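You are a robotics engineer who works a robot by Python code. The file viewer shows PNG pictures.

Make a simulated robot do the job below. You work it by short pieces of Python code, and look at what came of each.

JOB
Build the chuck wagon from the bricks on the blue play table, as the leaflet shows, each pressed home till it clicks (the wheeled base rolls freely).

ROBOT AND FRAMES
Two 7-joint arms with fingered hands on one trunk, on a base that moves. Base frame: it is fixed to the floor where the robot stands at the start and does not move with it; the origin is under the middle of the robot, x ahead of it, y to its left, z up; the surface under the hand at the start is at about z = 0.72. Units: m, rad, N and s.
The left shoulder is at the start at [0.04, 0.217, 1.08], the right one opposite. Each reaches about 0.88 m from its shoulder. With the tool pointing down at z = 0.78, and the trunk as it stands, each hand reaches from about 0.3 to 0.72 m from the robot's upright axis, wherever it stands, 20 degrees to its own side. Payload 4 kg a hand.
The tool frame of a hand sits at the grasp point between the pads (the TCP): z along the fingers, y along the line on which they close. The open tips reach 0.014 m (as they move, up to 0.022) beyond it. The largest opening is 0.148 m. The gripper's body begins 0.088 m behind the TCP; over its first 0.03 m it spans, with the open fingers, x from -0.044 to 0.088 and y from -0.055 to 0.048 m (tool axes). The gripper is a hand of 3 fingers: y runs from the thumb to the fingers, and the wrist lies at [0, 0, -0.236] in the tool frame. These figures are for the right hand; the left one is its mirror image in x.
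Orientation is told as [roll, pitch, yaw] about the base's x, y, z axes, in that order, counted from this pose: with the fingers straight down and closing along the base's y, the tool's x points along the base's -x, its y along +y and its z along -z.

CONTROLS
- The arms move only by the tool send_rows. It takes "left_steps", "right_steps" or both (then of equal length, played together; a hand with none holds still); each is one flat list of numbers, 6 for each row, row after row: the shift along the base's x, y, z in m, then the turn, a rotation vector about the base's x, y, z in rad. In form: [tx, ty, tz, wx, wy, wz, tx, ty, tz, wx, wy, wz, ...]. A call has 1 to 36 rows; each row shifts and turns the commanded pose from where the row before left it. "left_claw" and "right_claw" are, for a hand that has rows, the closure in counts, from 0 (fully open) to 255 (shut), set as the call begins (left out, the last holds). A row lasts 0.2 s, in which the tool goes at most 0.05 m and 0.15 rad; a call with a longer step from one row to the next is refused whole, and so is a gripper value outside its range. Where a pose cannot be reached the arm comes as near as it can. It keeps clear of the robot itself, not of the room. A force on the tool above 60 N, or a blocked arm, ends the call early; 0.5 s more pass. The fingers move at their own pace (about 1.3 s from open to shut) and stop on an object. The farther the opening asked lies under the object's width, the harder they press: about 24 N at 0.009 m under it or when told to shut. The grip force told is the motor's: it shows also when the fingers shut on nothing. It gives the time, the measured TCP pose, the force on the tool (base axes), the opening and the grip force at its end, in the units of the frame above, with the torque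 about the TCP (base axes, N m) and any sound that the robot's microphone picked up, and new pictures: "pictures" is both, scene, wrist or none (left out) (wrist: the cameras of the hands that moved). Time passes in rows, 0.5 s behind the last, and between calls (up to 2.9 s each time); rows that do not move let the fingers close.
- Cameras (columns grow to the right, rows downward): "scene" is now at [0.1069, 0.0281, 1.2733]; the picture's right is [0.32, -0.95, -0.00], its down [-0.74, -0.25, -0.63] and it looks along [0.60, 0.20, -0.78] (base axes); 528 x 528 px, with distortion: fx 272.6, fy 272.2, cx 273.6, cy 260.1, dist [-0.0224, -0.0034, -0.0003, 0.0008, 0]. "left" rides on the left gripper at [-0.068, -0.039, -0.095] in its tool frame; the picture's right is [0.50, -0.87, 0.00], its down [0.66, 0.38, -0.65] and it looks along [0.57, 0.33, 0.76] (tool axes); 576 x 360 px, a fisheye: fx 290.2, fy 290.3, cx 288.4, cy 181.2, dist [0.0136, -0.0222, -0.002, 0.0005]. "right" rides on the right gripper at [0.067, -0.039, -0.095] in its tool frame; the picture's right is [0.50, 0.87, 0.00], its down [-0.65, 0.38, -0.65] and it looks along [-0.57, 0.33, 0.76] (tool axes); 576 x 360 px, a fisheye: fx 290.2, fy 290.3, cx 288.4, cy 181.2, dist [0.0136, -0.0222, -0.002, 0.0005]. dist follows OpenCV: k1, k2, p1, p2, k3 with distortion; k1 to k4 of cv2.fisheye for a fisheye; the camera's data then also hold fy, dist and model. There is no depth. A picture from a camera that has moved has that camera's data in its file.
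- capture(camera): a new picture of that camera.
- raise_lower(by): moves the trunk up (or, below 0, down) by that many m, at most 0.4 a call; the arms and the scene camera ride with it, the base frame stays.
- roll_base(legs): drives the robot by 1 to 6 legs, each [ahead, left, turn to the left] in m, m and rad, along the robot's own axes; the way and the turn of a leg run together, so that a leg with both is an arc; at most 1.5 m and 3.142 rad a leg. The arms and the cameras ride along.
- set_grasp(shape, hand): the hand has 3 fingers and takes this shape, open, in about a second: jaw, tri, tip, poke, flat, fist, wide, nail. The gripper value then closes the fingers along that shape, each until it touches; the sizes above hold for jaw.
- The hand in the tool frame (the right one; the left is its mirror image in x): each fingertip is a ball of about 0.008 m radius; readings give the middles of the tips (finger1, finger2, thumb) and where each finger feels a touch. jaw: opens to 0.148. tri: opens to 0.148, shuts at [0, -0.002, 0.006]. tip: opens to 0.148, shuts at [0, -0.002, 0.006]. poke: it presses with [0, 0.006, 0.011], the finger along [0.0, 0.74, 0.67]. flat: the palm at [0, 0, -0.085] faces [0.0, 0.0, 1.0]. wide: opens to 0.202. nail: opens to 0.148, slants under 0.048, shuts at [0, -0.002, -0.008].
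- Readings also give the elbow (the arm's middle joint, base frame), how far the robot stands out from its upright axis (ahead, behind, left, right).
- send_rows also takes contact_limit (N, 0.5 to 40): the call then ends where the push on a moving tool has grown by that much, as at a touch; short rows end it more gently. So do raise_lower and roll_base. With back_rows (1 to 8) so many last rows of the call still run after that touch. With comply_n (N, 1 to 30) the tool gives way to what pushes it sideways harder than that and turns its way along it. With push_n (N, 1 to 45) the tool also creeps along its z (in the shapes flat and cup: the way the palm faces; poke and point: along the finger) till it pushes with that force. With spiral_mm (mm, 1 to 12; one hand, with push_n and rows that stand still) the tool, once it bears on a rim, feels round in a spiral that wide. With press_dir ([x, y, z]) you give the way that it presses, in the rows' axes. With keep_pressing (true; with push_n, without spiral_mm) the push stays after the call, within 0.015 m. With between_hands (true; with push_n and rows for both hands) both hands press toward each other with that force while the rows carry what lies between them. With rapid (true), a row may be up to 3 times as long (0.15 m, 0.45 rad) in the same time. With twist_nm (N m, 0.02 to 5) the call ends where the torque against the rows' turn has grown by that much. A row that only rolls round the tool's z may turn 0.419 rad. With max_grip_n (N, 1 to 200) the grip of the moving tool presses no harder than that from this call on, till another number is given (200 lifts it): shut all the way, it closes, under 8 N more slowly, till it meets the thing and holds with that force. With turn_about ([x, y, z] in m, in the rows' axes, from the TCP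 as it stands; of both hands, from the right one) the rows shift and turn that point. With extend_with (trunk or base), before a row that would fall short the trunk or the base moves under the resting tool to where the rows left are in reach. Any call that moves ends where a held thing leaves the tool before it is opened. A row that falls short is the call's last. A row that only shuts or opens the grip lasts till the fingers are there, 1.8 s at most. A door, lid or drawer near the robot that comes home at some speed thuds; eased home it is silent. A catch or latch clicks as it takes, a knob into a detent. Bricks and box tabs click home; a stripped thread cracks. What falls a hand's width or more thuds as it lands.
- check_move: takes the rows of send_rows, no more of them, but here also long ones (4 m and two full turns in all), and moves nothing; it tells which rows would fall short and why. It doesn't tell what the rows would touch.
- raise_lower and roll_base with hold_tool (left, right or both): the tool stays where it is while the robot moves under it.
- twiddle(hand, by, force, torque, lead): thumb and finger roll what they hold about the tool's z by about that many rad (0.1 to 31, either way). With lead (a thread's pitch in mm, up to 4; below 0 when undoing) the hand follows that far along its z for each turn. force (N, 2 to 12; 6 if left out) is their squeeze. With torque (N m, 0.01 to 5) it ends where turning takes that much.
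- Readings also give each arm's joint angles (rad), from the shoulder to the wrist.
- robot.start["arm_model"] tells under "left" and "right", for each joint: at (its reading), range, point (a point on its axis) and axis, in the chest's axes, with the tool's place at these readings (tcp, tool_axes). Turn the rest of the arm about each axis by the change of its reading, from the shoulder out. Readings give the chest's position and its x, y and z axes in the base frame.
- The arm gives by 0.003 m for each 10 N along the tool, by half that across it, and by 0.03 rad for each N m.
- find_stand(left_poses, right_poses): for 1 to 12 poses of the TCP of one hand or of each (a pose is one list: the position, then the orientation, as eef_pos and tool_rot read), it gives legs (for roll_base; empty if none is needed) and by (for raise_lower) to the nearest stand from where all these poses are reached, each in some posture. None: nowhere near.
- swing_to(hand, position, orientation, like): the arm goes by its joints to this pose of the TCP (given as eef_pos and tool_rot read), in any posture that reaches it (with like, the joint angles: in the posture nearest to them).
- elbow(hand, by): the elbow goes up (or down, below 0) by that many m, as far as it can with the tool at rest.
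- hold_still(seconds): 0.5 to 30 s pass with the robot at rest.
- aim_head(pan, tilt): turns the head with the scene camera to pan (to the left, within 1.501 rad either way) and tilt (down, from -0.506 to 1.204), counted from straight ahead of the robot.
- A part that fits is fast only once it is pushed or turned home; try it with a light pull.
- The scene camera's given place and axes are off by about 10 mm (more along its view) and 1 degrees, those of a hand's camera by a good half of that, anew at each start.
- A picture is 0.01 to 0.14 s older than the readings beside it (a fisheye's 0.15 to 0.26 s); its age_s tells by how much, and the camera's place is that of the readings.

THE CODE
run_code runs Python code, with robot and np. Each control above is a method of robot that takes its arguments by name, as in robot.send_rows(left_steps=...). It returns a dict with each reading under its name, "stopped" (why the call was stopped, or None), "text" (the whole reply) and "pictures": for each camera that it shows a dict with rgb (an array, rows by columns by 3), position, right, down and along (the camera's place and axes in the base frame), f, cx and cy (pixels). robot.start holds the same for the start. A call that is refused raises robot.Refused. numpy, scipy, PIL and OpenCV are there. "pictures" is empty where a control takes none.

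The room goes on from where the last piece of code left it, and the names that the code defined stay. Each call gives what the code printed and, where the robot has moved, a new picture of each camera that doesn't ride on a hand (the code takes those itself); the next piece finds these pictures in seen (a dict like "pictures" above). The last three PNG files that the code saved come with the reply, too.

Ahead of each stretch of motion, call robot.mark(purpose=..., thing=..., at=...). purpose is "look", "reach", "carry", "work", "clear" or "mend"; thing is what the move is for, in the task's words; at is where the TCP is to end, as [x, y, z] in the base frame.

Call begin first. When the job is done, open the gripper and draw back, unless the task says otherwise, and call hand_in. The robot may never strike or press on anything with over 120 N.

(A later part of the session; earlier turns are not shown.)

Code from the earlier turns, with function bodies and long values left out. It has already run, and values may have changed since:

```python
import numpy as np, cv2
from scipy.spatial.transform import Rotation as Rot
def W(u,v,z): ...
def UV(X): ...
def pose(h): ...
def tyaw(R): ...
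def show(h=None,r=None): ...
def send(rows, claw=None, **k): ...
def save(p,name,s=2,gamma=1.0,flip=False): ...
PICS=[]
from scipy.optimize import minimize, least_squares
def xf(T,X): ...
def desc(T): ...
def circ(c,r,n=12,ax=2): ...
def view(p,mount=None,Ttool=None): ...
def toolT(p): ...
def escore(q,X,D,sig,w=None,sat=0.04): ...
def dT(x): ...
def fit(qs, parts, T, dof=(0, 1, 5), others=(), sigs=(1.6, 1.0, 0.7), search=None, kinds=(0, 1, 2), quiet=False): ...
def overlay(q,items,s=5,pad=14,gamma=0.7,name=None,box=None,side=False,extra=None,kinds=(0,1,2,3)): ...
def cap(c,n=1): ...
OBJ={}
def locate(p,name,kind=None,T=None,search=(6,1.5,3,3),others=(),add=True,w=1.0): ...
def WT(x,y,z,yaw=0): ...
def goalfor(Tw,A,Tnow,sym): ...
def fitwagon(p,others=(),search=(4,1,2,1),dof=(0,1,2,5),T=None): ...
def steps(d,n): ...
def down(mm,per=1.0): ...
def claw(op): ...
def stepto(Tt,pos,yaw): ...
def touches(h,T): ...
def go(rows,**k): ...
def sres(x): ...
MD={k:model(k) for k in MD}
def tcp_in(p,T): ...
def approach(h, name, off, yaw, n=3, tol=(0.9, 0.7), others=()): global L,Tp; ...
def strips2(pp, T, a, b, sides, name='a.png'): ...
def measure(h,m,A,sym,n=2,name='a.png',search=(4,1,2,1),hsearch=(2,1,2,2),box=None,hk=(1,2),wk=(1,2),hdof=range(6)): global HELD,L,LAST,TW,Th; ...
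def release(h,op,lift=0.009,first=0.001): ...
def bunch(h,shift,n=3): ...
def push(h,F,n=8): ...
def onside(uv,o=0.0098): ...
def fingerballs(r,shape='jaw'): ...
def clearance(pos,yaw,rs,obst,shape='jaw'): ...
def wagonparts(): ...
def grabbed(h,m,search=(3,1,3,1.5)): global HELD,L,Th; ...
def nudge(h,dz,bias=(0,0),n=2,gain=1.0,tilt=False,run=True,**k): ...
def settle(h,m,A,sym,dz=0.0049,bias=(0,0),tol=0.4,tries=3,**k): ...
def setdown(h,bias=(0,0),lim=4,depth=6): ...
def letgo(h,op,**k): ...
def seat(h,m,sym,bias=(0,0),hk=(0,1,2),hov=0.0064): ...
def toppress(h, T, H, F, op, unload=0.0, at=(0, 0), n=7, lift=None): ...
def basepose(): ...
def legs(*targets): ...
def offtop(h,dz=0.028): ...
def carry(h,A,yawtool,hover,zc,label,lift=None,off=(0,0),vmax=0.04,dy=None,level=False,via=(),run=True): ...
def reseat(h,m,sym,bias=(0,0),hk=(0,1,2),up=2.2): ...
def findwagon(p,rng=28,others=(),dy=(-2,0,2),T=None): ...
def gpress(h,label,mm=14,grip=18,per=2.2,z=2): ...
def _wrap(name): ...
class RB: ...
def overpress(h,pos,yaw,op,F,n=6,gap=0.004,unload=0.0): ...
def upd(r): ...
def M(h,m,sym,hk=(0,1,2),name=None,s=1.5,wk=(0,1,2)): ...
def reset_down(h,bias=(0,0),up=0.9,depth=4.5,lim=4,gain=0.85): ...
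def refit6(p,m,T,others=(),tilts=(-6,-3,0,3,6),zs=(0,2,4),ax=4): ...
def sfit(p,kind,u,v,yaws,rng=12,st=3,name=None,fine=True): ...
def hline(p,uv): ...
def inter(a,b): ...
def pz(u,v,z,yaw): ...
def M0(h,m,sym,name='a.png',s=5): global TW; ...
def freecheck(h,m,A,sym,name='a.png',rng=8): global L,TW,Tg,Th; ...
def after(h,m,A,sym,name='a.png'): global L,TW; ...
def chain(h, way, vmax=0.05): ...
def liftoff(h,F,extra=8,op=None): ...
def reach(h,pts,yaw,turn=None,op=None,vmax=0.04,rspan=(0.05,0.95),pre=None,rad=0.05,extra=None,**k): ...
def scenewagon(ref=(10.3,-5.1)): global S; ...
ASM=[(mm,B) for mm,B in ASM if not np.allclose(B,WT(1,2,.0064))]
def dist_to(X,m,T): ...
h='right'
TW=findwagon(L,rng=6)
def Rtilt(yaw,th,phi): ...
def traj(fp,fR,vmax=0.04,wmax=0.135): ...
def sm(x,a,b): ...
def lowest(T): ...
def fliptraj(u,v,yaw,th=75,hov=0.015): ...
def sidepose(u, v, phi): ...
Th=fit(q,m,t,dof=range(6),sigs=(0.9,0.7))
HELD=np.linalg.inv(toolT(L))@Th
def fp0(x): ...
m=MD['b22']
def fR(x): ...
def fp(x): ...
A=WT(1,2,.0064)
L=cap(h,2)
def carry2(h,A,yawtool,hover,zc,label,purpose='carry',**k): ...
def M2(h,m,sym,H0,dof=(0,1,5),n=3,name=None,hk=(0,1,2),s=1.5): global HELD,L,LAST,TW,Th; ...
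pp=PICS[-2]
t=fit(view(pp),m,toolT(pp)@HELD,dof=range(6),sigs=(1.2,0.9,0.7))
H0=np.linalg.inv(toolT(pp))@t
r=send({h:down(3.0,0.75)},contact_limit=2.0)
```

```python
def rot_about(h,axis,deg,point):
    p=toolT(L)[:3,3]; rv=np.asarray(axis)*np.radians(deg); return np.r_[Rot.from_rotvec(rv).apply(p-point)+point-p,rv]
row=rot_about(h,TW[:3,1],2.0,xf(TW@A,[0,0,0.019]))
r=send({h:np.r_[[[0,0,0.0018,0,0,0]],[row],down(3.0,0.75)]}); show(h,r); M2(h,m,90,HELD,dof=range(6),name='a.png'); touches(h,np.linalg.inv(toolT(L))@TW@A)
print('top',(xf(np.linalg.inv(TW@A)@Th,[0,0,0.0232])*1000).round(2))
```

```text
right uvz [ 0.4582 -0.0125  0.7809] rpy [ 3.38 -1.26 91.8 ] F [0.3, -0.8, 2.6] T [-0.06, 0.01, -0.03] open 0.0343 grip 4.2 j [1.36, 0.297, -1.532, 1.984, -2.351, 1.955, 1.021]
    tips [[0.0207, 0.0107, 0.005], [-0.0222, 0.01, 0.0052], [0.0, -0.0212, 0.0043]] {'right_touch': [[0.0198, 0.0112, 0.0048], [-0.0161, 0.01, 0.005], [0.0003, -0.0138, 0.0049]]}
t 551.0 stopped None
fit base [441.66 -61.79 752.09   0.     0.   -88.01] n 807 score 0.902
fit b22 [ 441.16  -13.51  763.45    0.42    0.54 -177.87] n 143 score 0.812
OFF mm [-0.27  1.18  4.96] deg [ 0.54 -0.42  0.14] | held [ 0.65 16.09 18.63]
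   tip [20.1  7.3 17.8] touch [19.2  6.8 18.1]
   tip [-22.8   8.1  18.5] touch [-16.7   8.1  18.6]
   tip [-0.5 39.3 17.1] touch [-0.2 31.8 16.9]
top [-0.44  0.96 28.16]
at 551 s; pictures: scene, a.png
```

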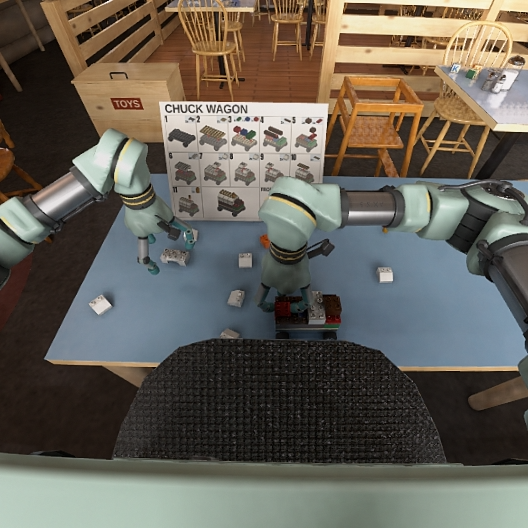

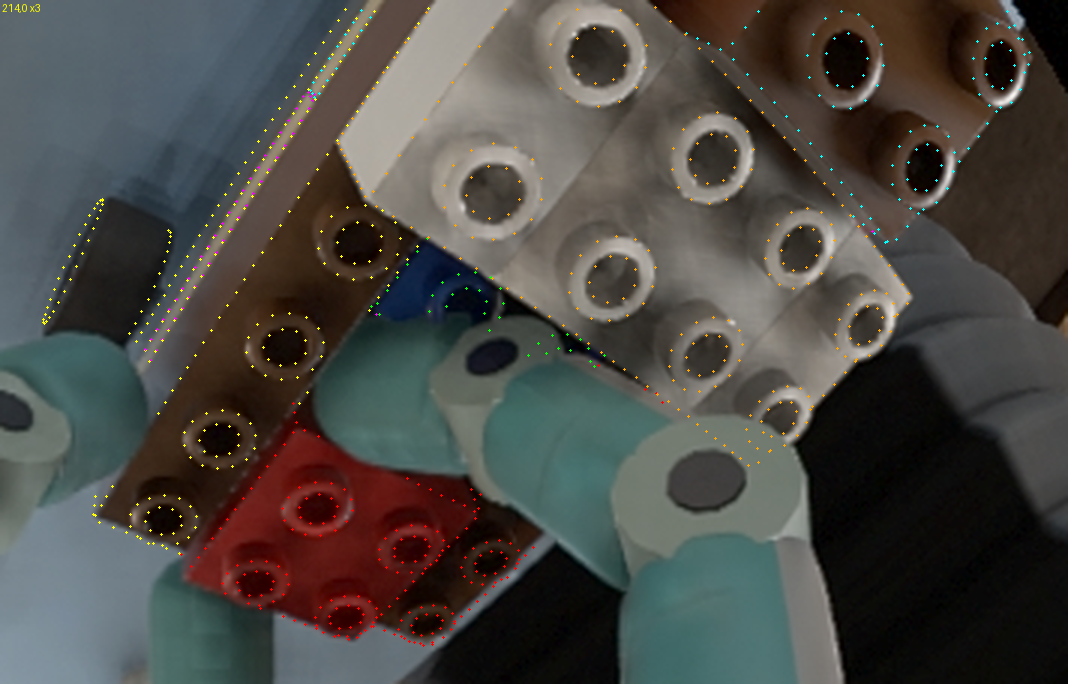

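```python
def studuv(q,X,ri=0.0026,ro=0.0047,R=None,sig=0.7):
    # best picture shift of a stud's two rings
    R=np.eye(3) if R is None else R
    a=circ([0,0,0],ri,20); b=circ([0,0,0],ro,28); P=np.r_[a[0],b[0]]@R.T; D=np.r_[a[1],b[1]]@R.T; w=np.r_[np.full(20,1.5),np.full(28,0.6)]
    f=lambda x:-escore(q,X+P+R@np.r_[x*1e-3,0],D,sig,w=w)
    g=min([np.array([x,y]) for x in np.arange(-1.5,1.6,0.5) for y in np.arange(-1.5,1.6,0.5)],key=f)
    r=minimize(f,g,method='Nelder-Mead',options=dict(xatol=0.01,fatol=0.005,initial_simplex=g+np.array([[0,0],[.3,0],[0,.3]])))
    return r.x,-r.fun/w.sum()
def studreport(p,Tw,pts,label=''):
    q=view(p); out=[]
    for x,y,z in pts:
        d,s=studuv(q,xf(Tw@WT(x,y,z),[0,0,0]),R=Tw[:3,:3]); out.append(np.r_[x,y,d,s])
    o=np.array(out); print(label); print(o.round(2)); return o
L=cap(h,8)
o1=studreport(L,TW,[(x,3.5,.0296) for x in (.5,1.5,2.5,3.5)]+[(x,.5,.0296) for x in (.5,1.5)],'browns')
for z in (3.3,4.0,5.0): o2=studreport(L,TW,[(x,y,.0296+z*1e-3) for x in (.5,1.5) for y in (1.5,2.5)],'red at %.1f'%z); print(o2[:,2:4].mean(0)-o1[[0,1,4,5],2:4].mean(0))
```

```text
browns
[[ 0.5   3.5   0.34  0.    1.  ]
 [ 1.5   3.5   0.13 -0.03  0.94]
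 [ 2.5   3.5   0.09  0.    0.79]
 [ 3.5   3.5   0.01 -0.06  0.74]
 [ 0.5   0.5   0.23 -0.02  0.91]
 [ 1.5   0.5   0.1  -0.11  0.77]]
red at 3.3
[[ 0.5   1.5  -1.96 -0.22  0.89]
 [ 0.5   2.5  -1.82 -0.08  0.87]
 [ 1.5   1.5  -1.75 -0.44  0.73]
 [ 1.5   2.5  -1.83 -0.1   0.94]]
[-2.0407 -0.1701]
red at 4.0
[[ 0.5   1.5  -1.35  0.33  0.89]
 [ 0.5   2.5  -1.23  0.33  0.88]
 [ 1.5   1.5  -1.29  0.11  0.73]
 [ 1.5   2.5  -1.37  0.3   0.95]]
[-1.5122  0.3072]
red at 5.0
[[ 0.5   1.5  -0.51  1.11  0.89]
 [ 0.5   2.5  -0.38  0.91  0.89]
 [ 1.5   1.5  -0.61  0.9   0.75]
 [ 1.5   2.5  -0.79  0.94  0.96]]
[-0.7724  1.0062]
at 554 s; pictures: none, as the robot has not moved
```

```python
def local(p,Tw,ref,tgt,zs,x0=(0,0)):
    q=view(p); f=lambda x,y,z,dx=(0,0): studuv(q,xf(Tw@WT(x,y,z),[dx[0]*1e-3,dx[1]*1e-3,0]),R=Tw[:3,:3])
    r=np.mean([f(*a)[0] for a in ref],0); out=[]
    for z in zs:
        o=[f(x,y,zz+z*1e-3,x0) for x,y,zz in tgt]; out.append(np.r_[np.mean([a[0] for a in o],0)+x0-r,z,np.mean([a[1] for a in o])])
    return np.array(out)
REF=[(x,y,.0296) for x in (.5,1.5) for y in (.5,3.5)]; TG=[(x,y,.0296) for x in (.5,1.5) for y in (1.5,2.5)]
for p,zs in zip(PICS[-8:],([21,22,23],[7,8,9],[7,8,9],[7,8,9],[6,7,8],[3,4,5],[3,4,5],[3,4,5])):
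    Tw=fitwagon(p,search=(3,1,0,1)); print(p['id'],p['st']['t'],desc(toolT(p))[:3]); print(local(p,Tw,REF[1::2] if zs[0]>20 else REF,TG,zs).round(2))
```

```text
fit base [442.14 -62.43 752.32   0.     0.   -87.85] n 969 score 0.717
222 531.8 [458.91 -14.45 800.9 ]
[[-1.5  -1.09 21.    0.77]
 [-0.8  -0.41 22.    0.78]
 [-0.1   0.26 23.    0.79]]
fit base [442.05 -62.1  752.09   0.     0.   -88.13] n 922 score 0.814
223 536.1 [458.47 -15.32 786.33]
[[ 0.26 -1.58  7.    0.81]
 [ 0.94 -0.9   8.    0.81]
 [ 1.64 -0.23  9.    0.82]]
fit base [442.01 -62.11 752.41   0.     0.   -88.07] n 919 score 0.827
224 536.1 [458.41 -15.31 786.34]
[[ 0.42 -1.47  7.    0.84]
 [ 1.11 -0.8   8.    0.85]
 [ 1.8  -0.13  9.    0.85]]
fit base [442.01 -62.1  752.41   0.     0.   -88.07] n 917 score 0.814
225 536.1 [458.41 -15.31 786.34]
[[ 0.44 -1.46  7.    0.83]
 [ 1.14 -0.78  8.    0.83]
 [ 1.83 -0.12  9.    0.83]]
fit base [441.03 -59.74 752.     0.     0.   -87.93] n 919 score 0.804
226 543.5 [457.41 -12.64 785.18]
[[-0.21 -1.53  6.    0.78]
 [ 0.46 -0.86  7.    0.78]
 [ 1.15 -0.2   8.    0.78]]
fit base [441.64 -61.36 751.95   0.     0.   -88.06] n 910 score 0.787
227 547.2 [458.23 -13.43 781.62]
[[-0.93 -1.13  3.    0.83]
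 [-0.24 -0.47  4.    0.84]
 [ 0.46  0.19  5.    0.84]]
fit base [441.64 -61.8  752.07   0.     0.   -88.01] n 905 score 0.823
228 551.0 [458.3  -12.72 781.11]
[[-2.19 -0.46  3.    0.86]
 [-1.42  0.23  4.    0.87]
 [-0.65  0.9   5.    0.88]]
fit base [441.68 -62.01 752.33   0.     0.   -88.  ] n 904 score 0.823
229 551.0 [458.33 -12.76 781.1 ]
[[-2.27 -0.37  3.    0.86]
 [-1.5   0.32  4.    0.87]
 [-0.77  1.01  5.    0.87]]
at 554 s; pictures: none, as the robot has not moved
```

```python
row=rot_about(h,TW[:3,1],-2.0,xf(TW@A,[0,0,0.019]))
r=send({h:np.r_[[[0,0,0.003,0,0,0]],[row],down(2.0,1.0)]}); show(h,r)
L=cap(h,5); TW=fitwagon(L,search=(3,1,0,1)); touches(h,np.linalg.inv(toolT(L))@TW@A); print(local(L,TW,REF,TG,[3.3,4,5,6]).round(2))
```

```text
right uvz [ 0.4581 -0.0127  0.781 ] rpy [ 3.44  0.34 91.97] F [0.4, 0.9, 0.2] T [0.0, -0.05, -0.01] open 0.0341 grip 4.8 j [1.374, 0.279, -1.548, 1.97, -2.347, 1.972, 1.019]
    tips [[0.0213, 0.0113, 0.005], [-0.0222, 0.01, 0.0052], [0.0, -0.0212, 0.0043]] {'right_touch': [[0.0159, 0.0115, 0.0052], [-0.0158, 0.0093, 0.0049], [-0.0006, -0.0141, 0.0053]]}
t 557.6 stopped None
fit base [442.04 -62.81 751.95   0.     0.   -87.88] n 905 score 0.828
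   tip [20.1  6.6 18.5] touch [14.7  6.4 18.3]
   tip [-23.4   8.1  18. ] touch [-17.    8.8  18.3]
   tip [-1.  39.2 17.1] touch [-1.7 32.1 16.6]
[[-1.77 -0.32  3.3   0.86]
 [-1.28  0.15  4.    0.86]
 [-0.67  0.79  5.    0.86]
 [ 0.03  1.46  6.    0.86]]
at 558 s; pictures: scene
```

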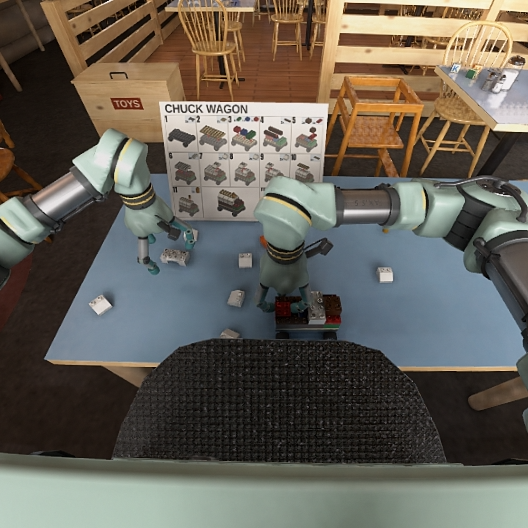

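```python
row=rot_about(h,TW[:3,1],-1.0,xf(TW@A,[0,0,0.004])); row[:3]+=TW[:3,:3]@np.array([1.9,-0.15,0])*1e-3
r=go({h:np.r_[down(-17.5,4.5),[row]]}); show(h,r)
L=cap(h,4); TW=fitwagon(L,search=(3,1,0,1)); print(local(L,TW,REF[1::2],TG,[20,21,22,23]).round(2))
t=fit(view(L),m,toolT(L)@HELD,dof=range(6),sigs=(1.3,0.9,0.7),others=wagonparts()); HELD=np.linalg.inv(toolT(L))@t; E=np.linalg.inv(TW@A)@t; print(E[:3,3]*1000,xf(E,[0,0,.0232])*1000,np.degrees(E[:3,2]))
```

```text
right uvz [ 0.4586 -0.0133  0.7998] rpy [ 2.92  1.15 91.86] F [0.6, 0.0, 0.0] T [-0.03, -0.02, 0.0] open 0.0347 grip 3.6 j [1.415, 0.272, -1.539, 1.983, -2.325, 2.004, 1.023]
    tips [[0.0213, 0.0113, 0.005], [-0.0222, 0.01, 0.0052], [0.0, -0.0212, 0.0043]] {'right_touch': [[0.0152, 0.0108, 0.0053], [-0.0159, 0.0107, 0.0049], None]}
t 561.7 stopped None
fit base [442.   -62.05 752.67   0.     0.   -87.84] n 965 score 0.750
[[-1.05 -0.64 20.    0.79]
 [-0.36 -0.   21.    0.79]
 [ 0.32  0.64 22.    0.79]
 [ 1.02  1.3  23.    0.79]]
fit b22 [ 440.28  -14.05  779.12    1.72    1.08 -176.7 ] n 176 score 0.733
[-0.0337  0.0853 20.0447] [-0.7227 -0.3644 43.2301] [-1.7016 -1.1107 57.2597]
at 562 s; pictures: scene
```

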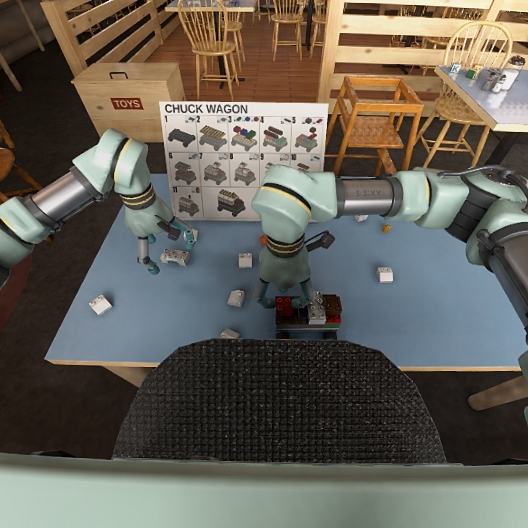

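```python
row=rot_about(h,[0,0,1],-0.8,t[:3,3]); row[:3]+=TW[:3,:3]@np.array([0.3,0,0])*1e-3
r=send({h:np.r_[[row],down(4,1.35),down(10,2.5)]},contact_limit=2.5); show(h,r)
L=cap(h,4); TW=fitwagon(L,search=(3,1,0,1)); touches(h,np.linalg.inv(toolT(L))@TW@A); print(local(L,TW,REF,TG,[5,6,7,8]).round(2))
```

```text
right uvz [ 0.4577 -0.0158  0.7855] rpy [ 3.21  1.49 90.94] F [0.0, 0.3, -0.4] T [-0.02, 0.0, 0.0] open 0.034 grip 4.0 j [1.391, 0.274, -1.557, 1.972, -2.346, 1.99, 1.037]
    tips [[0.0217, 0.0114, 0.0055], [-0.0217, 0.011, 0.0046], [0.0, -0.0212, 0.0043]] {'right_touch': [[0.0168, 0.0115, 0.0076], [-0.0137, 0.0105, 0.0054], None]}
t 566.2 stopped None
fit base [441.41 -61.6  751.65   0.     0.   -87.84] n 920 score 0.817
   tip [23.7  6.4 22.5] touch [18.8  6.3 20.3]
   tip [-19.7   7.8  22.3] touch [-11.7   8.1  21.6]
   tip [ 2.7 39.5 21.3] touch None
[[ 0.84 -2.31  5.    0.83]
 [ 1.49 -1.66  6.    0.84]
 [ 2.15 -1.01  7.    0.84]
 [ 2.4  -0.34  8.    0.75]]
at 567 s; pictures: scene
```

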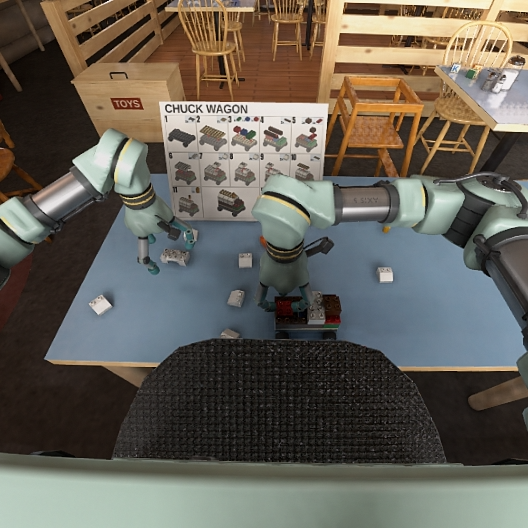

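```python
row=rot_about(h,TW[:3,1],0.5,xf(TW@A,[0,0,0.022])); row[2]-=0.0008
r=send({h:np.r_[[row],down(3.0,0.75)]}); show(h,r)
L=cap(h,4); TW=fitwagon(L,search=(4,1,0,1)); touches(h,np.linalg.inv(toolT(L))@TW@A); print(local(L,TW,REF,TG,[3.3,4,5,6]).round(2))
```

```text
right uvz [ 0.4584 -0.0152  0.7804] rpy [ 3.21  1.03 90.88] F [0.6, 1.0, 0.1] T [-0.03, 0.01, 0.01] open 0.0341 grip 4.2 j [1.381, 0.278, -1.557, 1.976, -2.353, 1.979, 1.04]
    tips [[0.0213, 0.0095, 0.0045], [-0.0217, 0.011, 0.0046], [0.0, -0.0212, 0.0043]] {'right_touch': [[0.0193, 0.012, 0.0063], [-0.0146, 0.0109, 0.0046], [0.0002, -0.0136, 0.0048]]}
t 569.9 stopped None
fit base [442.54 -61.94 751.85   0.     0.   -87.86] n 908 score 0.801
   tip [22.4  7.8 19.2] touch [20.4  5.3 17.5]
   tip [-20.6   7.3  18.4] touch [-13.5   7.2  18.5]
   tip [ 1.9 39.  17.3] touch [ 1.9 31.3 17.2]
[[ 1.36 -0.92  3.3   0.86]
 [ 1.84 -0.47  4.    0.87]
 [ 2.5   0.19  5.    0.87]
 [ 2.75  0.89  6.    0.77]]
at 570 s; pictures: scene
```

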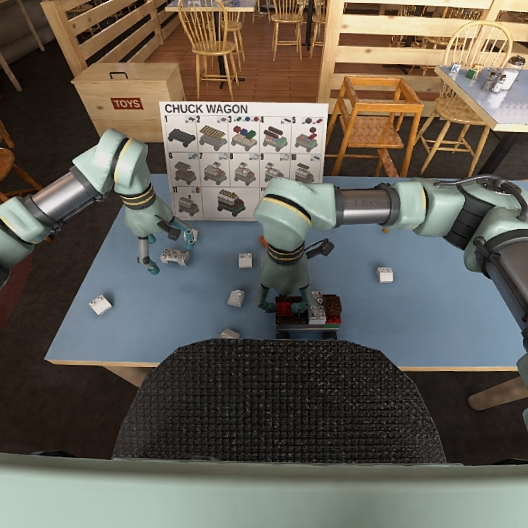

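```python
row=rot_about(h,TW[:3,1],2.1,xf(TW@A,[0.002,0,0.019]))
r=send({h:np.r_[[[0,0,0.0006,0,0,0]],[row],down(2.6,0.65)]}); show(h,r)
L=cap(h,4); TW=fitwagon(L,search=(4,1,0,1)); touches(h,np.linalg.inv(toolT(L))@TW@A); print(local(L,TW,REF,TG,[3.3,4,5]).round(2))
t=fit(view(L),m,TW@A@dT([0.5,0,4,0,0,0]),dof=range(6),sigs=(1.3,0.9,0.7),others=wagonparts()); E=np.linalg.inv(TW@A)@t; print(E[:3,3]*1000,xf(E,[0,0,.0232])*1000,np.degrees(E[:3,2]))
```

```text
right uvz [ 0.4579 -0.0156  0.7807] rpy [ 3.38 -0.8  90.94] F [-0.1, 0.5, 3.2] T [-0.09, 0.0, -0.01] open 0.0341 grip 4.3 j [1.363, 0.298, -1.539, 1.988, -2.351, 1.955, 1.038]
    tips [[0.0213, 0.0095, 0.0045], [-0.0217, 0.011, 0.0046], [0.0, -0.0212, 0.0043]] {'right_touch': [[0.0225, 0.012, 0.0072], [-0.0138, 0.01, 0.0052], [-0.0003, -0.0145, 0.0052]]}
t 574.0 stopped None
fit base [441.78 -64.41 752.89   0.     0.   -87.57] n 901 score 0.803
   tip [20.6  8.1 17.4] touch [21.6  5.4 14.8]
   tip [-22.5   7.7  17.9] touch [-14.6   8.5  17.2]
   tip [ 0.1 39.3 16. ] touch [-0.4 32.6 15.5]
[[ 0.45 -0.03  3.3   0.91]
 [ 0.96  0.45  4.    0.91]
 [ 1.7   1.11  5.    0.92]]
fit b22 [440.14 -17.32 763.08  -0.31   0.21 -87.19] n 138 score 0.879
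[0.8818 0.3561 3.783 ] [ 0.9673  0.4831 26.9825] [ 0.2111  0.3136 57.2945]
at 574 s; pictures: scene
```

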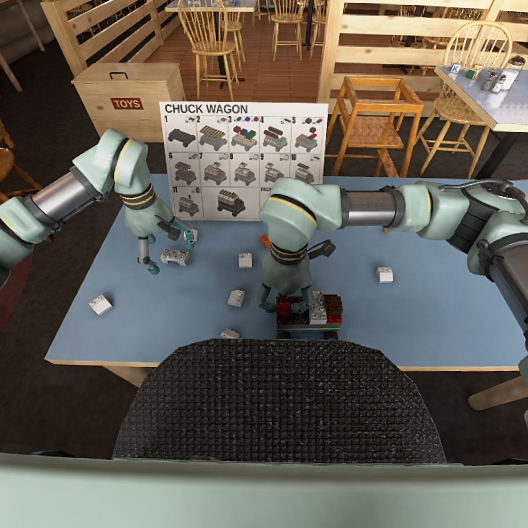

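```python
row=rot_about(h,TW[:3,1],0.75,xf(TW@A,[0.001,0,0.019]))
r=send({h:np.r_[[[0,0,0.0014,0,0,0]],[row],down(2.0,0.67)]}); show(h,r)
L=cap(h,4); TW=fitwagon(L,search=(4,1,0,1)); touches(h,np.linalg.inv(toolT(L))@TW@A); print(local(L,TW,REF,TG,[2.6,3.3,4]).round(2))
t=fit(view(L),m,TW@A@dT([0.0,0,3.5,0,0,0]),dof=range(6),sigs=(1.3,0.9,0.7),others=wagonparts()); E=np.linalg.inv(TW@A)@t; print(E[:3,3]*1000,xf(E,[0,0,.0232])*1000,np.degrees(E[:3,2]))
```

```text
right uvz [ 0.458  -0.0159  0.7809] rpy [ 3.5  -1.66 90.94] F [0.1, 0.1, 4.2] T [-0.15, 0.01, -0.02] open 0.0338 grip 4.5 j [1.358, 0.309, -1.532, 1.993, -2.349, 1.946, 1.037]
    tips [[0.0213, 0.0095, 0.0045], [-0.0217, 0.011, 0.0046], [0.0, -0.0212, 0.0043]] {'right_touch': [[0.0248, 0.0131, 0.0062], [-0.0139, 0.0095, 0.0051], [0.0001, -0.0135, 0.0049]]}
t 577.5 stopped None
fit base [442.13 -64.7  752.15   0.     0.   -87.57] n 900 score 0.817
   tip [20.6  8.  17.4] touch [23.9  4.2 15.8]
   tip [-22.4   7.6  18.6] touch [-14.6   8.9  17.7]
   tip [ 0.1 39.2 16.3] touch [-0.1 31.5 16.2]
[[-0.11 -0.54  2.6   0.91]
 [ 0.42 -0.08  3.3   0.92]
 [ 0.94  0.39  4.    0.93]]
fit b22 [440.72 -17.91 762.78  -0.31   0.15 -87.02] n 138 score 0.896
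[1.1899 0.5714 4.2305] [ 1.2488  0.6988 27.4301] [ 0.1455  0.3145 57.2947]
at 578 s; pictures: scene
```

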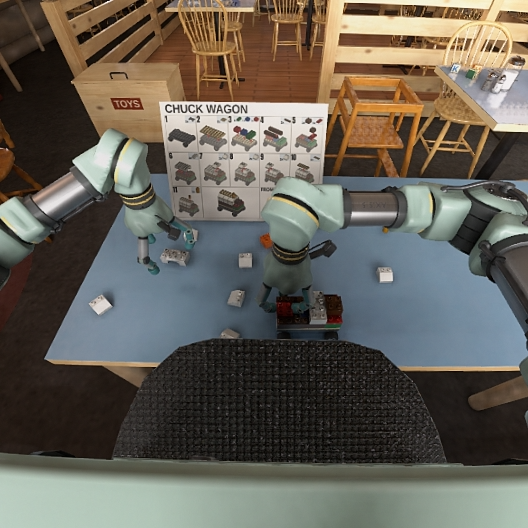

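```python
r=go({h:np.array([[0,0,0.0015,0,0,0]])})
r=go({h:np.zeros((1,6))},claw={h:claw(0.047)}); show(h,r)
L=cap(h,4); TW=findwagon(L,rng=12); touches(h,np.linalg.inv(toolT(L))@TW@A); print(local(L,TW,REF,TG,[2.6,3.3,4]).round(2))
t=fit(view(L),m,TW@A@dT([0.0,0,3.5,0,0,0]),dof=range(6),sigs=(1.3,0.9,0.7),others=wagonparts()); E=np.linalg.inv(TW@A)@t; print(E[:3,3]*1000,xf(E,[0,0,.0232])*1000,np.degrees(E[:3,2]))
overlay(view(L),[(m,t)]+wagonparts(),s=3,name='a.png')
```

```text
right uvz [ 0.4578 -0.0161  0.78  ] rpy [ 3.5  -1.6  90.94] F [0.5, 0.2, 2.6] T [-0.07, -0.01, 0.04] open 0.0479 grip 0.1 j [1.356, 0.311, -1.532, 1.993, -2.349, 1.944, 1.037]
    tips [[0.0285, 0.0162, 0.0055], [-0.027, 0.015, 0.0066], [-0.0001, -0.0313, 0.0057]] {'right_touch': [[0.0345, 0.0183, 0.0041], None, None]}
t 581.5 stopped None
fit base [442.17 -73.28 752.26   0.     0.   -87.61] n 920 score 0.745
   tip [19.8  1.4 15.8] touch [25.8 -0.8 17.1]
   tip [-35.7   3.9  16.1] touch None
   tip [-7.7 49.5 13.5] touch None
[[-3.16 -1.09  2.6   0.84]
 [-2.2  -0.8   3.3   0.74]
 [-1.47 -0.28  4.    0.63]]
fit b22 [440.15 -25.72 762.61   0.34  -6.51 -87.5 ] n 153 score 0.797
[ 0.402  -0.0334  3.9471] [-2.2276 -0.1746 26.9971] [-6.494  -0.3487 56.9255]
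at 582 s; pictures: scene, a.png
```

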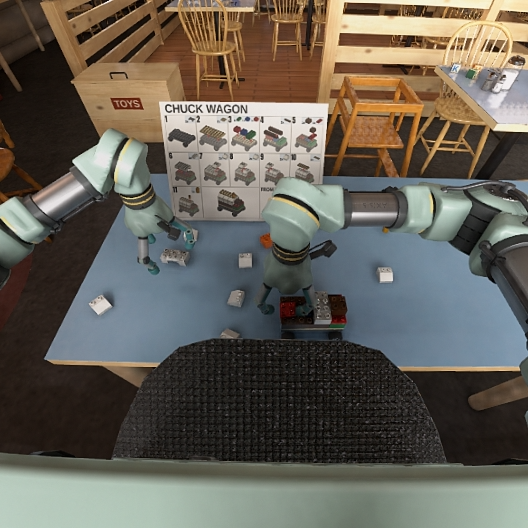

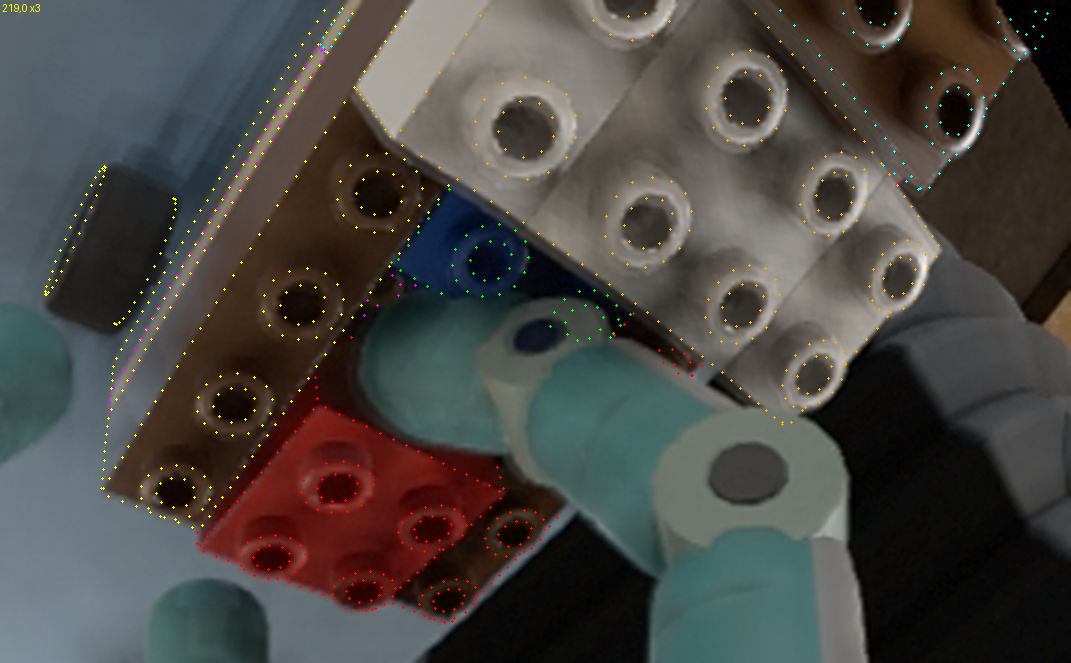

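```python
r=send({h:np.array([[0,0,z*1e-3,0,0,0] for z in (1.2,1.5,2,3,6,8,8)])}); show(h,r)
L=cap(h,4); TW=findwagon(L,rng=8); print(local(L,TW,REF,TG,[2.6,3.3,4]).round(2)); print(tcp_in(L,TW@A))
t=refit6(L,m,TW@A,others=wagonparts(),tilts=(-6,-3,0,3),zs=(3.3,4)); E=np.linalg.inv(TW@A)@t; print(E[:3,3]*1000,xf(E,[0,0,.0232])*1000,np.degrees(E[:3,2]))
overlay(view(L),[(m,t)]+wagonparts(),s=3,name='a.png')
```

```text
right uvz [ 0.4568 -0.0139  0.8092] rpy [ 3.38 -1.78 90.94] F [1.2, 0.0, -0.6] T [-0.02, 0.02, 0.0] open 0.0475 grip 0.0 j [1.407, 0.309, -1.497, 2.011, -2.304, 1.981, 1.037]
    tips [[0.028, 0.0163, 0.0055], [-0.027, 0.015, 0.0066], [-0.0001, -0.0313, 0.0057]] {}
t 583.5 stopped None
fit base [441.56 -69.4  754.01   0.     0.   -87.43] n 956 score 0.758
[[-1.02  0.88  2.6   0.51]
 [-1.15  0.51  3.3   0.51]
 [-1.19  0.01  4.    0.52]]
[-6.3471 18.4529 48.721 ]
fit b22 [438.99 -21.5  763.94   0.69  -9.79 -87.44] n 137 score 0.752
[ 0.0252 -0.418   3.5272] [-3.9186 -0.697  26.3878] [-9.7398 -0.689  56.4577]
at 584 s; pictures: scene, a.png
```

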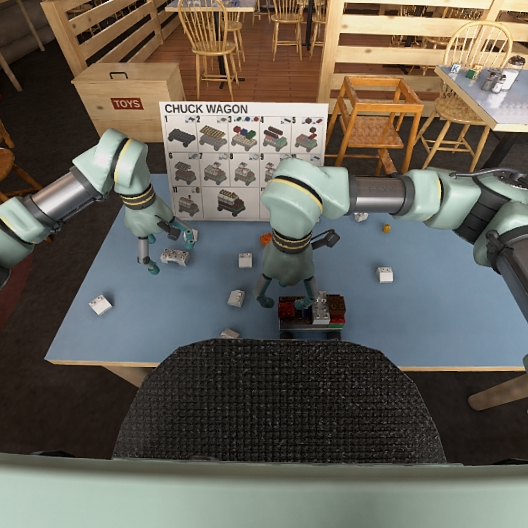

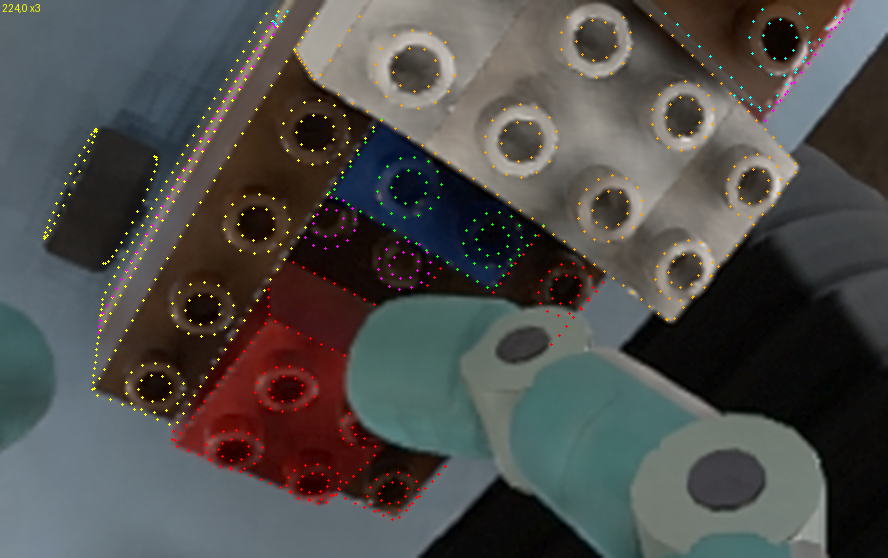

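```python
pos=xf(TW@A,[-0.002,-0.002,0.0278+0.0153]); yaw=desc(TW)[5]+180
Tt=toolT(L); d=stepto(Tt,pos+[0,0,0.005],yaw)
go({h:steps(d,3)},claw={h:claw(0.008)},max_grip_n=200)
L=cap(h,2); TW=findwagon(L,rng=4); print(tcp_in(L,TW@A))
r=push(h,28,9); after(h,m,A,90)
```

```text
fit base [441.74 -70.72 752.49   0.     0.   -87.47] n 846 score 0.643
[-1.7666 -1.3507 49.6403]
   ## heard click
right uvz [ 0.4371 -0.0196  0.7952] rpy [-0.11 -0.29 92.49] F [-1.9, 0.7, 30.2] T [-0.06, 0.18, 0.0] open 0.0081 grip 0.0 j [1.4, 0.3, -1.55, 2.108, -2.386, 1.986, 1.115]
    tips [[0.01, 0.0049, 0.0043], [-0.0093, 0.0047, 0.0065], [0.0002, -0.0124, 0.0059]] {'right_touch': [[0.0079, 0.0049, 0.0135], [-0.0056, 0.005, 0.0154], [-0.0052, -0.0124, 0.0148]], 'heard': 'click'}
t 587.3 stopped None
HEARD click
fit base [441.25 -68.02 751.52   0.     0.   -87.59] n 770 score 0.730
   tip [ 9.7 -6.4 32.7] touch [ 7.5 -6.3 23.5]
   tip [-9.6 -6.2 30.6] touch [-6.  -6.5 21.7]
   tip [-0.1 10.9 31.2] touch [-5.6 10.9 22.3]
at 587 s; pictures: scene, a.png
```

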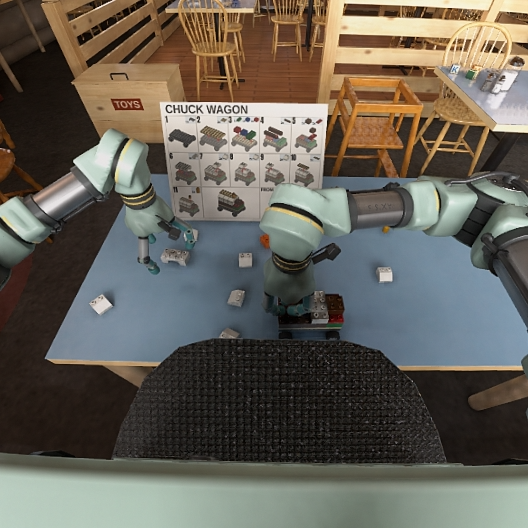

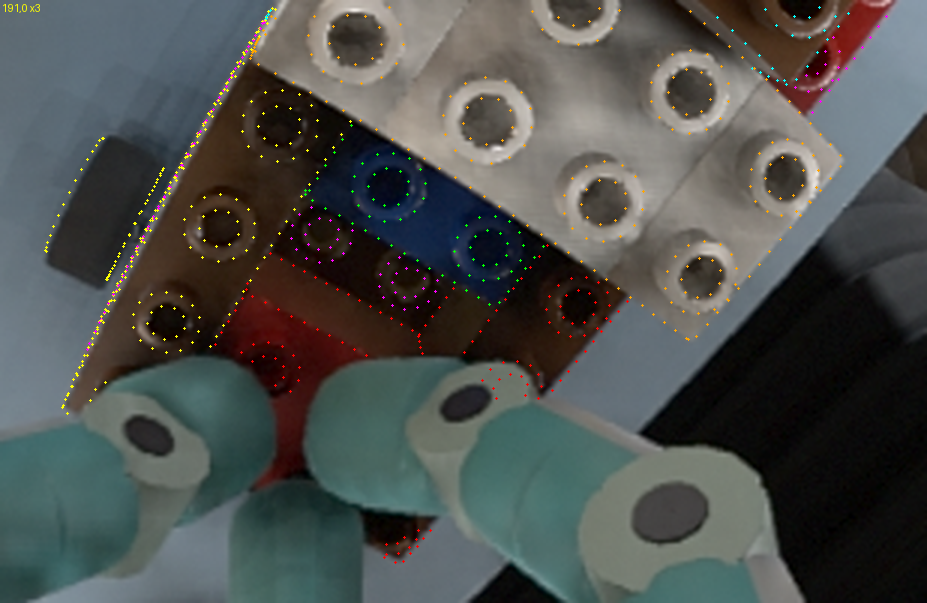

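```python
import inspect, glob
ASM.append((MD['b22'],WT(1,2,.0064)))
print(len(ASM),[a[0]['kind'] for a in ASM])
robot.mark(purpose='clear',thing='red 2x2 brick',at=W(0.55,-0.25,0.85).tolist())
r=liftoff('right',30.2,extra=14); show('right',r)
h='right'; L=cap(h,2); TW=findwagon(L,rng=8); print(desc(TW)); overlay(view(L),wagonparts(),s=2,name='a.png')
```

```text
11 ['base', 'p44', 'p44', 'b24', 'b22', 'b16', 'b16', 'p24', 'b22', 'arch', 'b22']
right uvz [ 0.438  -0.0207  0.8106] rpy [-0.   -0.29 92.49] F [0.5, 0.4, -0.3] T [0.05, 0.0, -0.04] open 0.0088 grip 0.0 j [1.429, 0.302, -1.531, 2.126, -2.358, 2.005, 1.121]
    tips [[0.0113, 0.0061, 0.0056], [-0.0105, 0.0064, 0.0068], [0.0002, -0.0124, 0.0059]] {}
t 588.6 stopped None
fit base [441.92 -78.99 752.54   0.     0.   -87.32] n 808 score 0.726
[441.92 -78.99 752.54   0.     0.   -87.32]
at 589 s; pictures: scene, a.png
```

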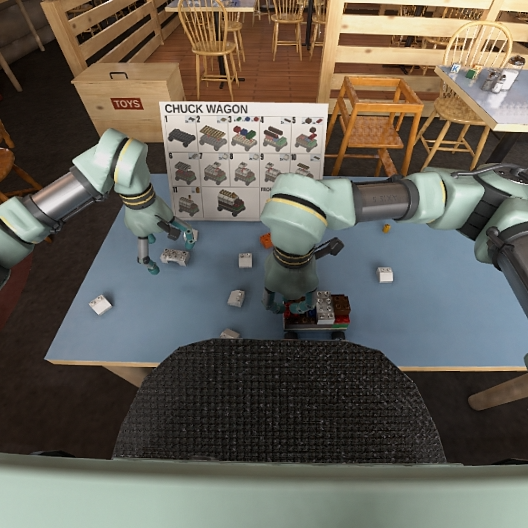

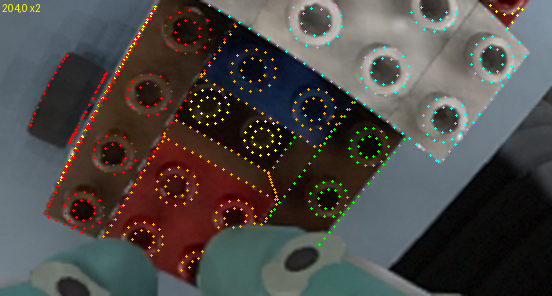

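```python
p0=pose('right')[0]
r=reach('right',[p0+[0,0,0.06],W(0.56,-0.30,0.87)],26,op=None,rspan=(0.2,0.95))
h='left'; m=OBJ['archL'][0]; L=cap(h,2); Tp=locate(L,'archL'); overlay(view(L),[(m,Tp)],s=3,name='a.png'); print(tcp_in(L,Tp)); print(UV(pose(h)[0]),tyaw(pose(h)[1]))
save(L,'b.png')
```

```text
turn -66 rows 13
{'right': 'every row is in reach'}
right uvz [ 0.5601 -0.2999  0.8713] rpy [-0.29  0.23 26.02] F [0.3, 0.6, -0.3] T [0.01, 0.0, -0.03] open 0.0086 grip 0.1 j [1.511, 0.937, -1.398, 1.841, -2.297, 2.103, 1.307]
    tips [[0.0113, 0.0061, 0.0056], [-0.0102, 0.0056, 0.0064], [0.0002, -0.0124, 0.0059]] {}
t 592.6 stopped None
241 archL [605.01 258.43 718.79   0.     0.    81.57] (np.float64(0.83), 334)
[ 0.8048 21.3179 64.3866]
[0.584  0.2631 0.784 ] -98.76750010471794
at 593 s; pictures: scene, a.png, b.png
```

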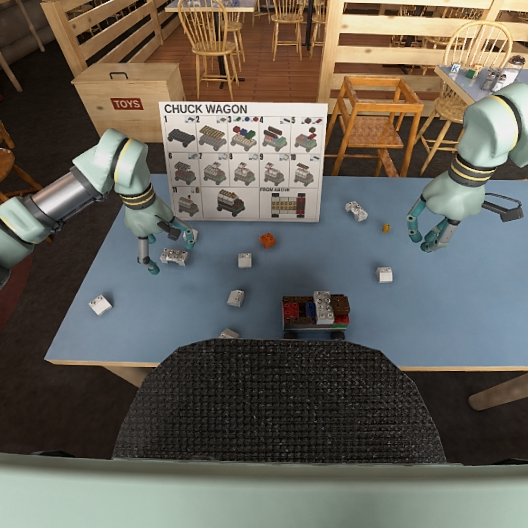

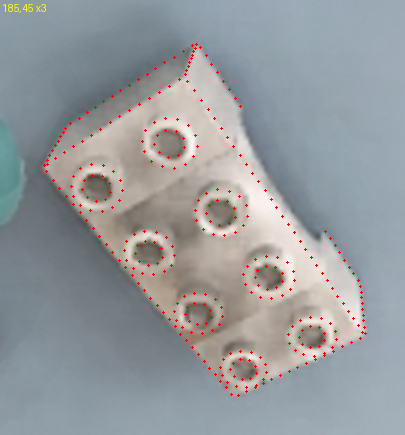

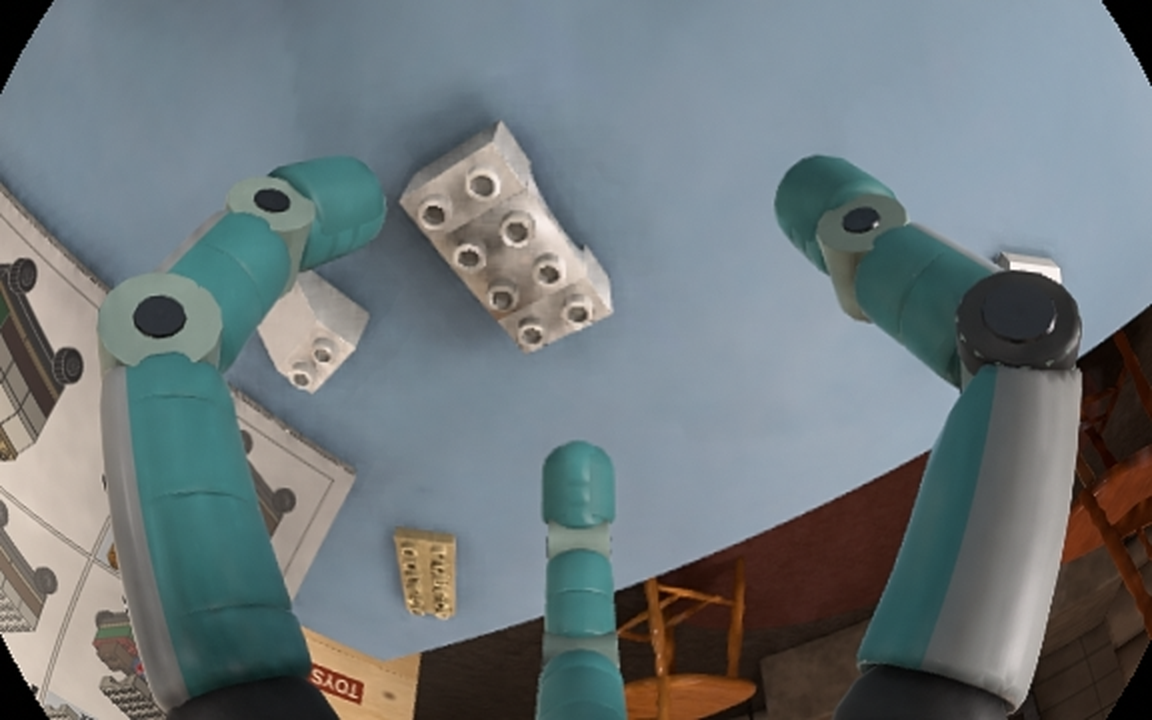

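```python
robot.mark(purpose='reach',thing='white arch brick',at=xf(Tp,np.array([0,21.3,24])*1e-3).tolist())
approach('left','archL',(0,21.3,24),261.5)
overlay(view(L),[(m,Tp)],s=3,name='a.png'); touches(h,np.linalg.inv(toolT(L))@Tp)
```

```text
fit arch [605.18 259.01 719.32   0.     0.    81.58] n 327 score 0.826
  err [ 0.17  0.35 -0.35]
left uvz [0.583  0.263  0.7433] rpy [ -0.17  -0.11 -98.77] F [-0.2, -0.3, 0.3] T [-0.03, 0.01, 0.02] open 0.0922 grip 0.0 j [1.012, 0.737, -1.028, 1.679, -2.721, 2.168, 3.019]
    tips [[-0.0468, 0.0273, 0.0064], [0.0472, 0.0269, 0.0059], [-0.0002, -0.0535, 0.0065]] {}
t 594.3 stopped None
at 594 s; pictures: scene, a.png
```

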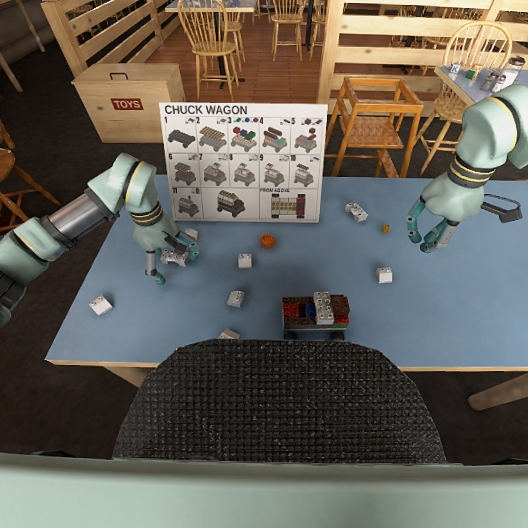

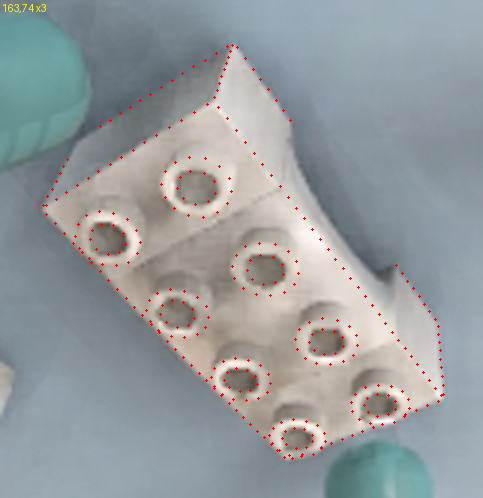

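```python
r=go({h:np.zeros((2,6))},claw={h:claw(0.058)},max_grip_n=200); show(h,r)
grabbed(h,m); overlay(view(L),[(m,Th)],s=3,name='a.png')
```

```text
left uvz [0.5829 0.2618 0.7443] rpy [ -0.06  -0.11 -98.77] F [-0.2, -0.3, 1.0] T [0.0, -0.07, -0.01] open 0.0631 grip 0.1 j [1.014, 0.735, -1.03, 1.682, -2.721, 2.169, 3.021]
    tips [[-0.0367, 0.0219, 0.0073], [0.0366, 0.0223, 0.0069], [-0.0005, -0.0369, 0.0062]] {'left_touch': [[-0.0316, 0.0217, 0.0068], [0.0316, 0.0222, 0.0071], None]}
t 596.2 stopped None
fit arch [604.45 257.7  719.05  -1.04   0.1   81.75] n 291 score 0.813
held [ 0.1158 20.6354 24.6413]
   tip [-36.8  -1.3  17.3] touch [-31.7  -1.2  17.8]
   tip [36.5 -2.3 17.7] touch [31.5 -2.2 17.5]
   tip [-0.1 57.2 19.6] touch None
at 596 s; pictures: scene, a.png
```

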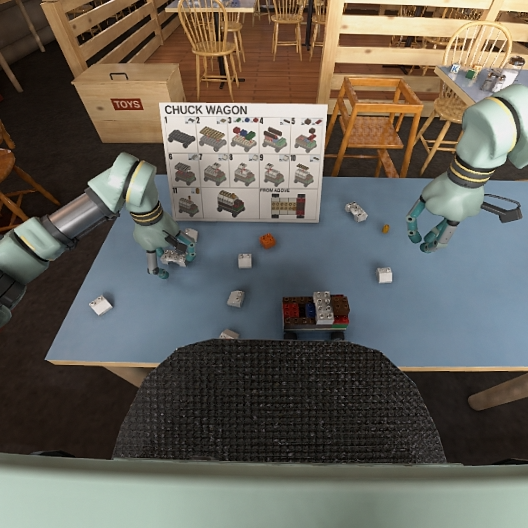

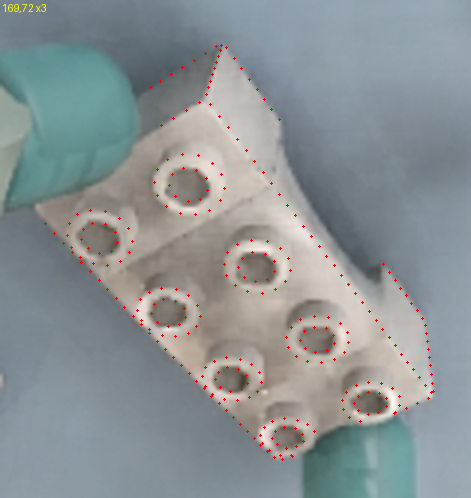

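```python
A=WT(3,2,.0256,90); SYM=180
carry(h,A,180,0.011,0.803,'white arch brick',off=(-5,0))
M0(h,m,180)
print(desc(TW))
```

```text
tool yaw -98.71072421114154 -> -177.77976001579734 14 rows; tilt [-0.  0.  0.]
{'left': 'every row is in reach'}
left uvz [ 0.4387 -0.0376  0.8135] rpy [   0.17    0.06 -177.38] F [-0.3, -0.3, -0.8] T [-0.01, -0.02, -0.03] open 0.0613 grip 0.1 j [1.297, 0.141, -1.374, 2.007, -2.601, 2.295, 2.581]
    tips [[-0.0361, 0.0189, 0.0062], [0.0359, 0.0192, 0.0057], [-0.0005, -0.0369, 0.0062]] {'left_touch': [[-0.032, 0.0196, 0.0056], [0.0323, 0.0191, 0.0054], None]}
t 599.7 stopped None
fit arch [440.45 -55.23 789.25   2.01  -0.07   3.11] n 289 score 0.810
fit base [442.87 -81.65 750.56   0.     0.   -87.42] n 1039 score 0.739
OFF mm [-10.51  -1.23  13.09] deg [0.07 2.01 0.53] | all edges [-10.51  -1.29  13.14] | held [ 0.53 16.81 23.99]
   tip [-36.6  -1.1  17.9] touch [-32.5  -1.8  18.5]
   tip [35.4 -2.  18.3] touch [31.8 -1.9 18.6]
   tip [-0.5 54.4 15.7] touch None
[442.87 -81.65 750.56   0.     0.   -87.42]
at 600 s; pictures: scene, a.png
```

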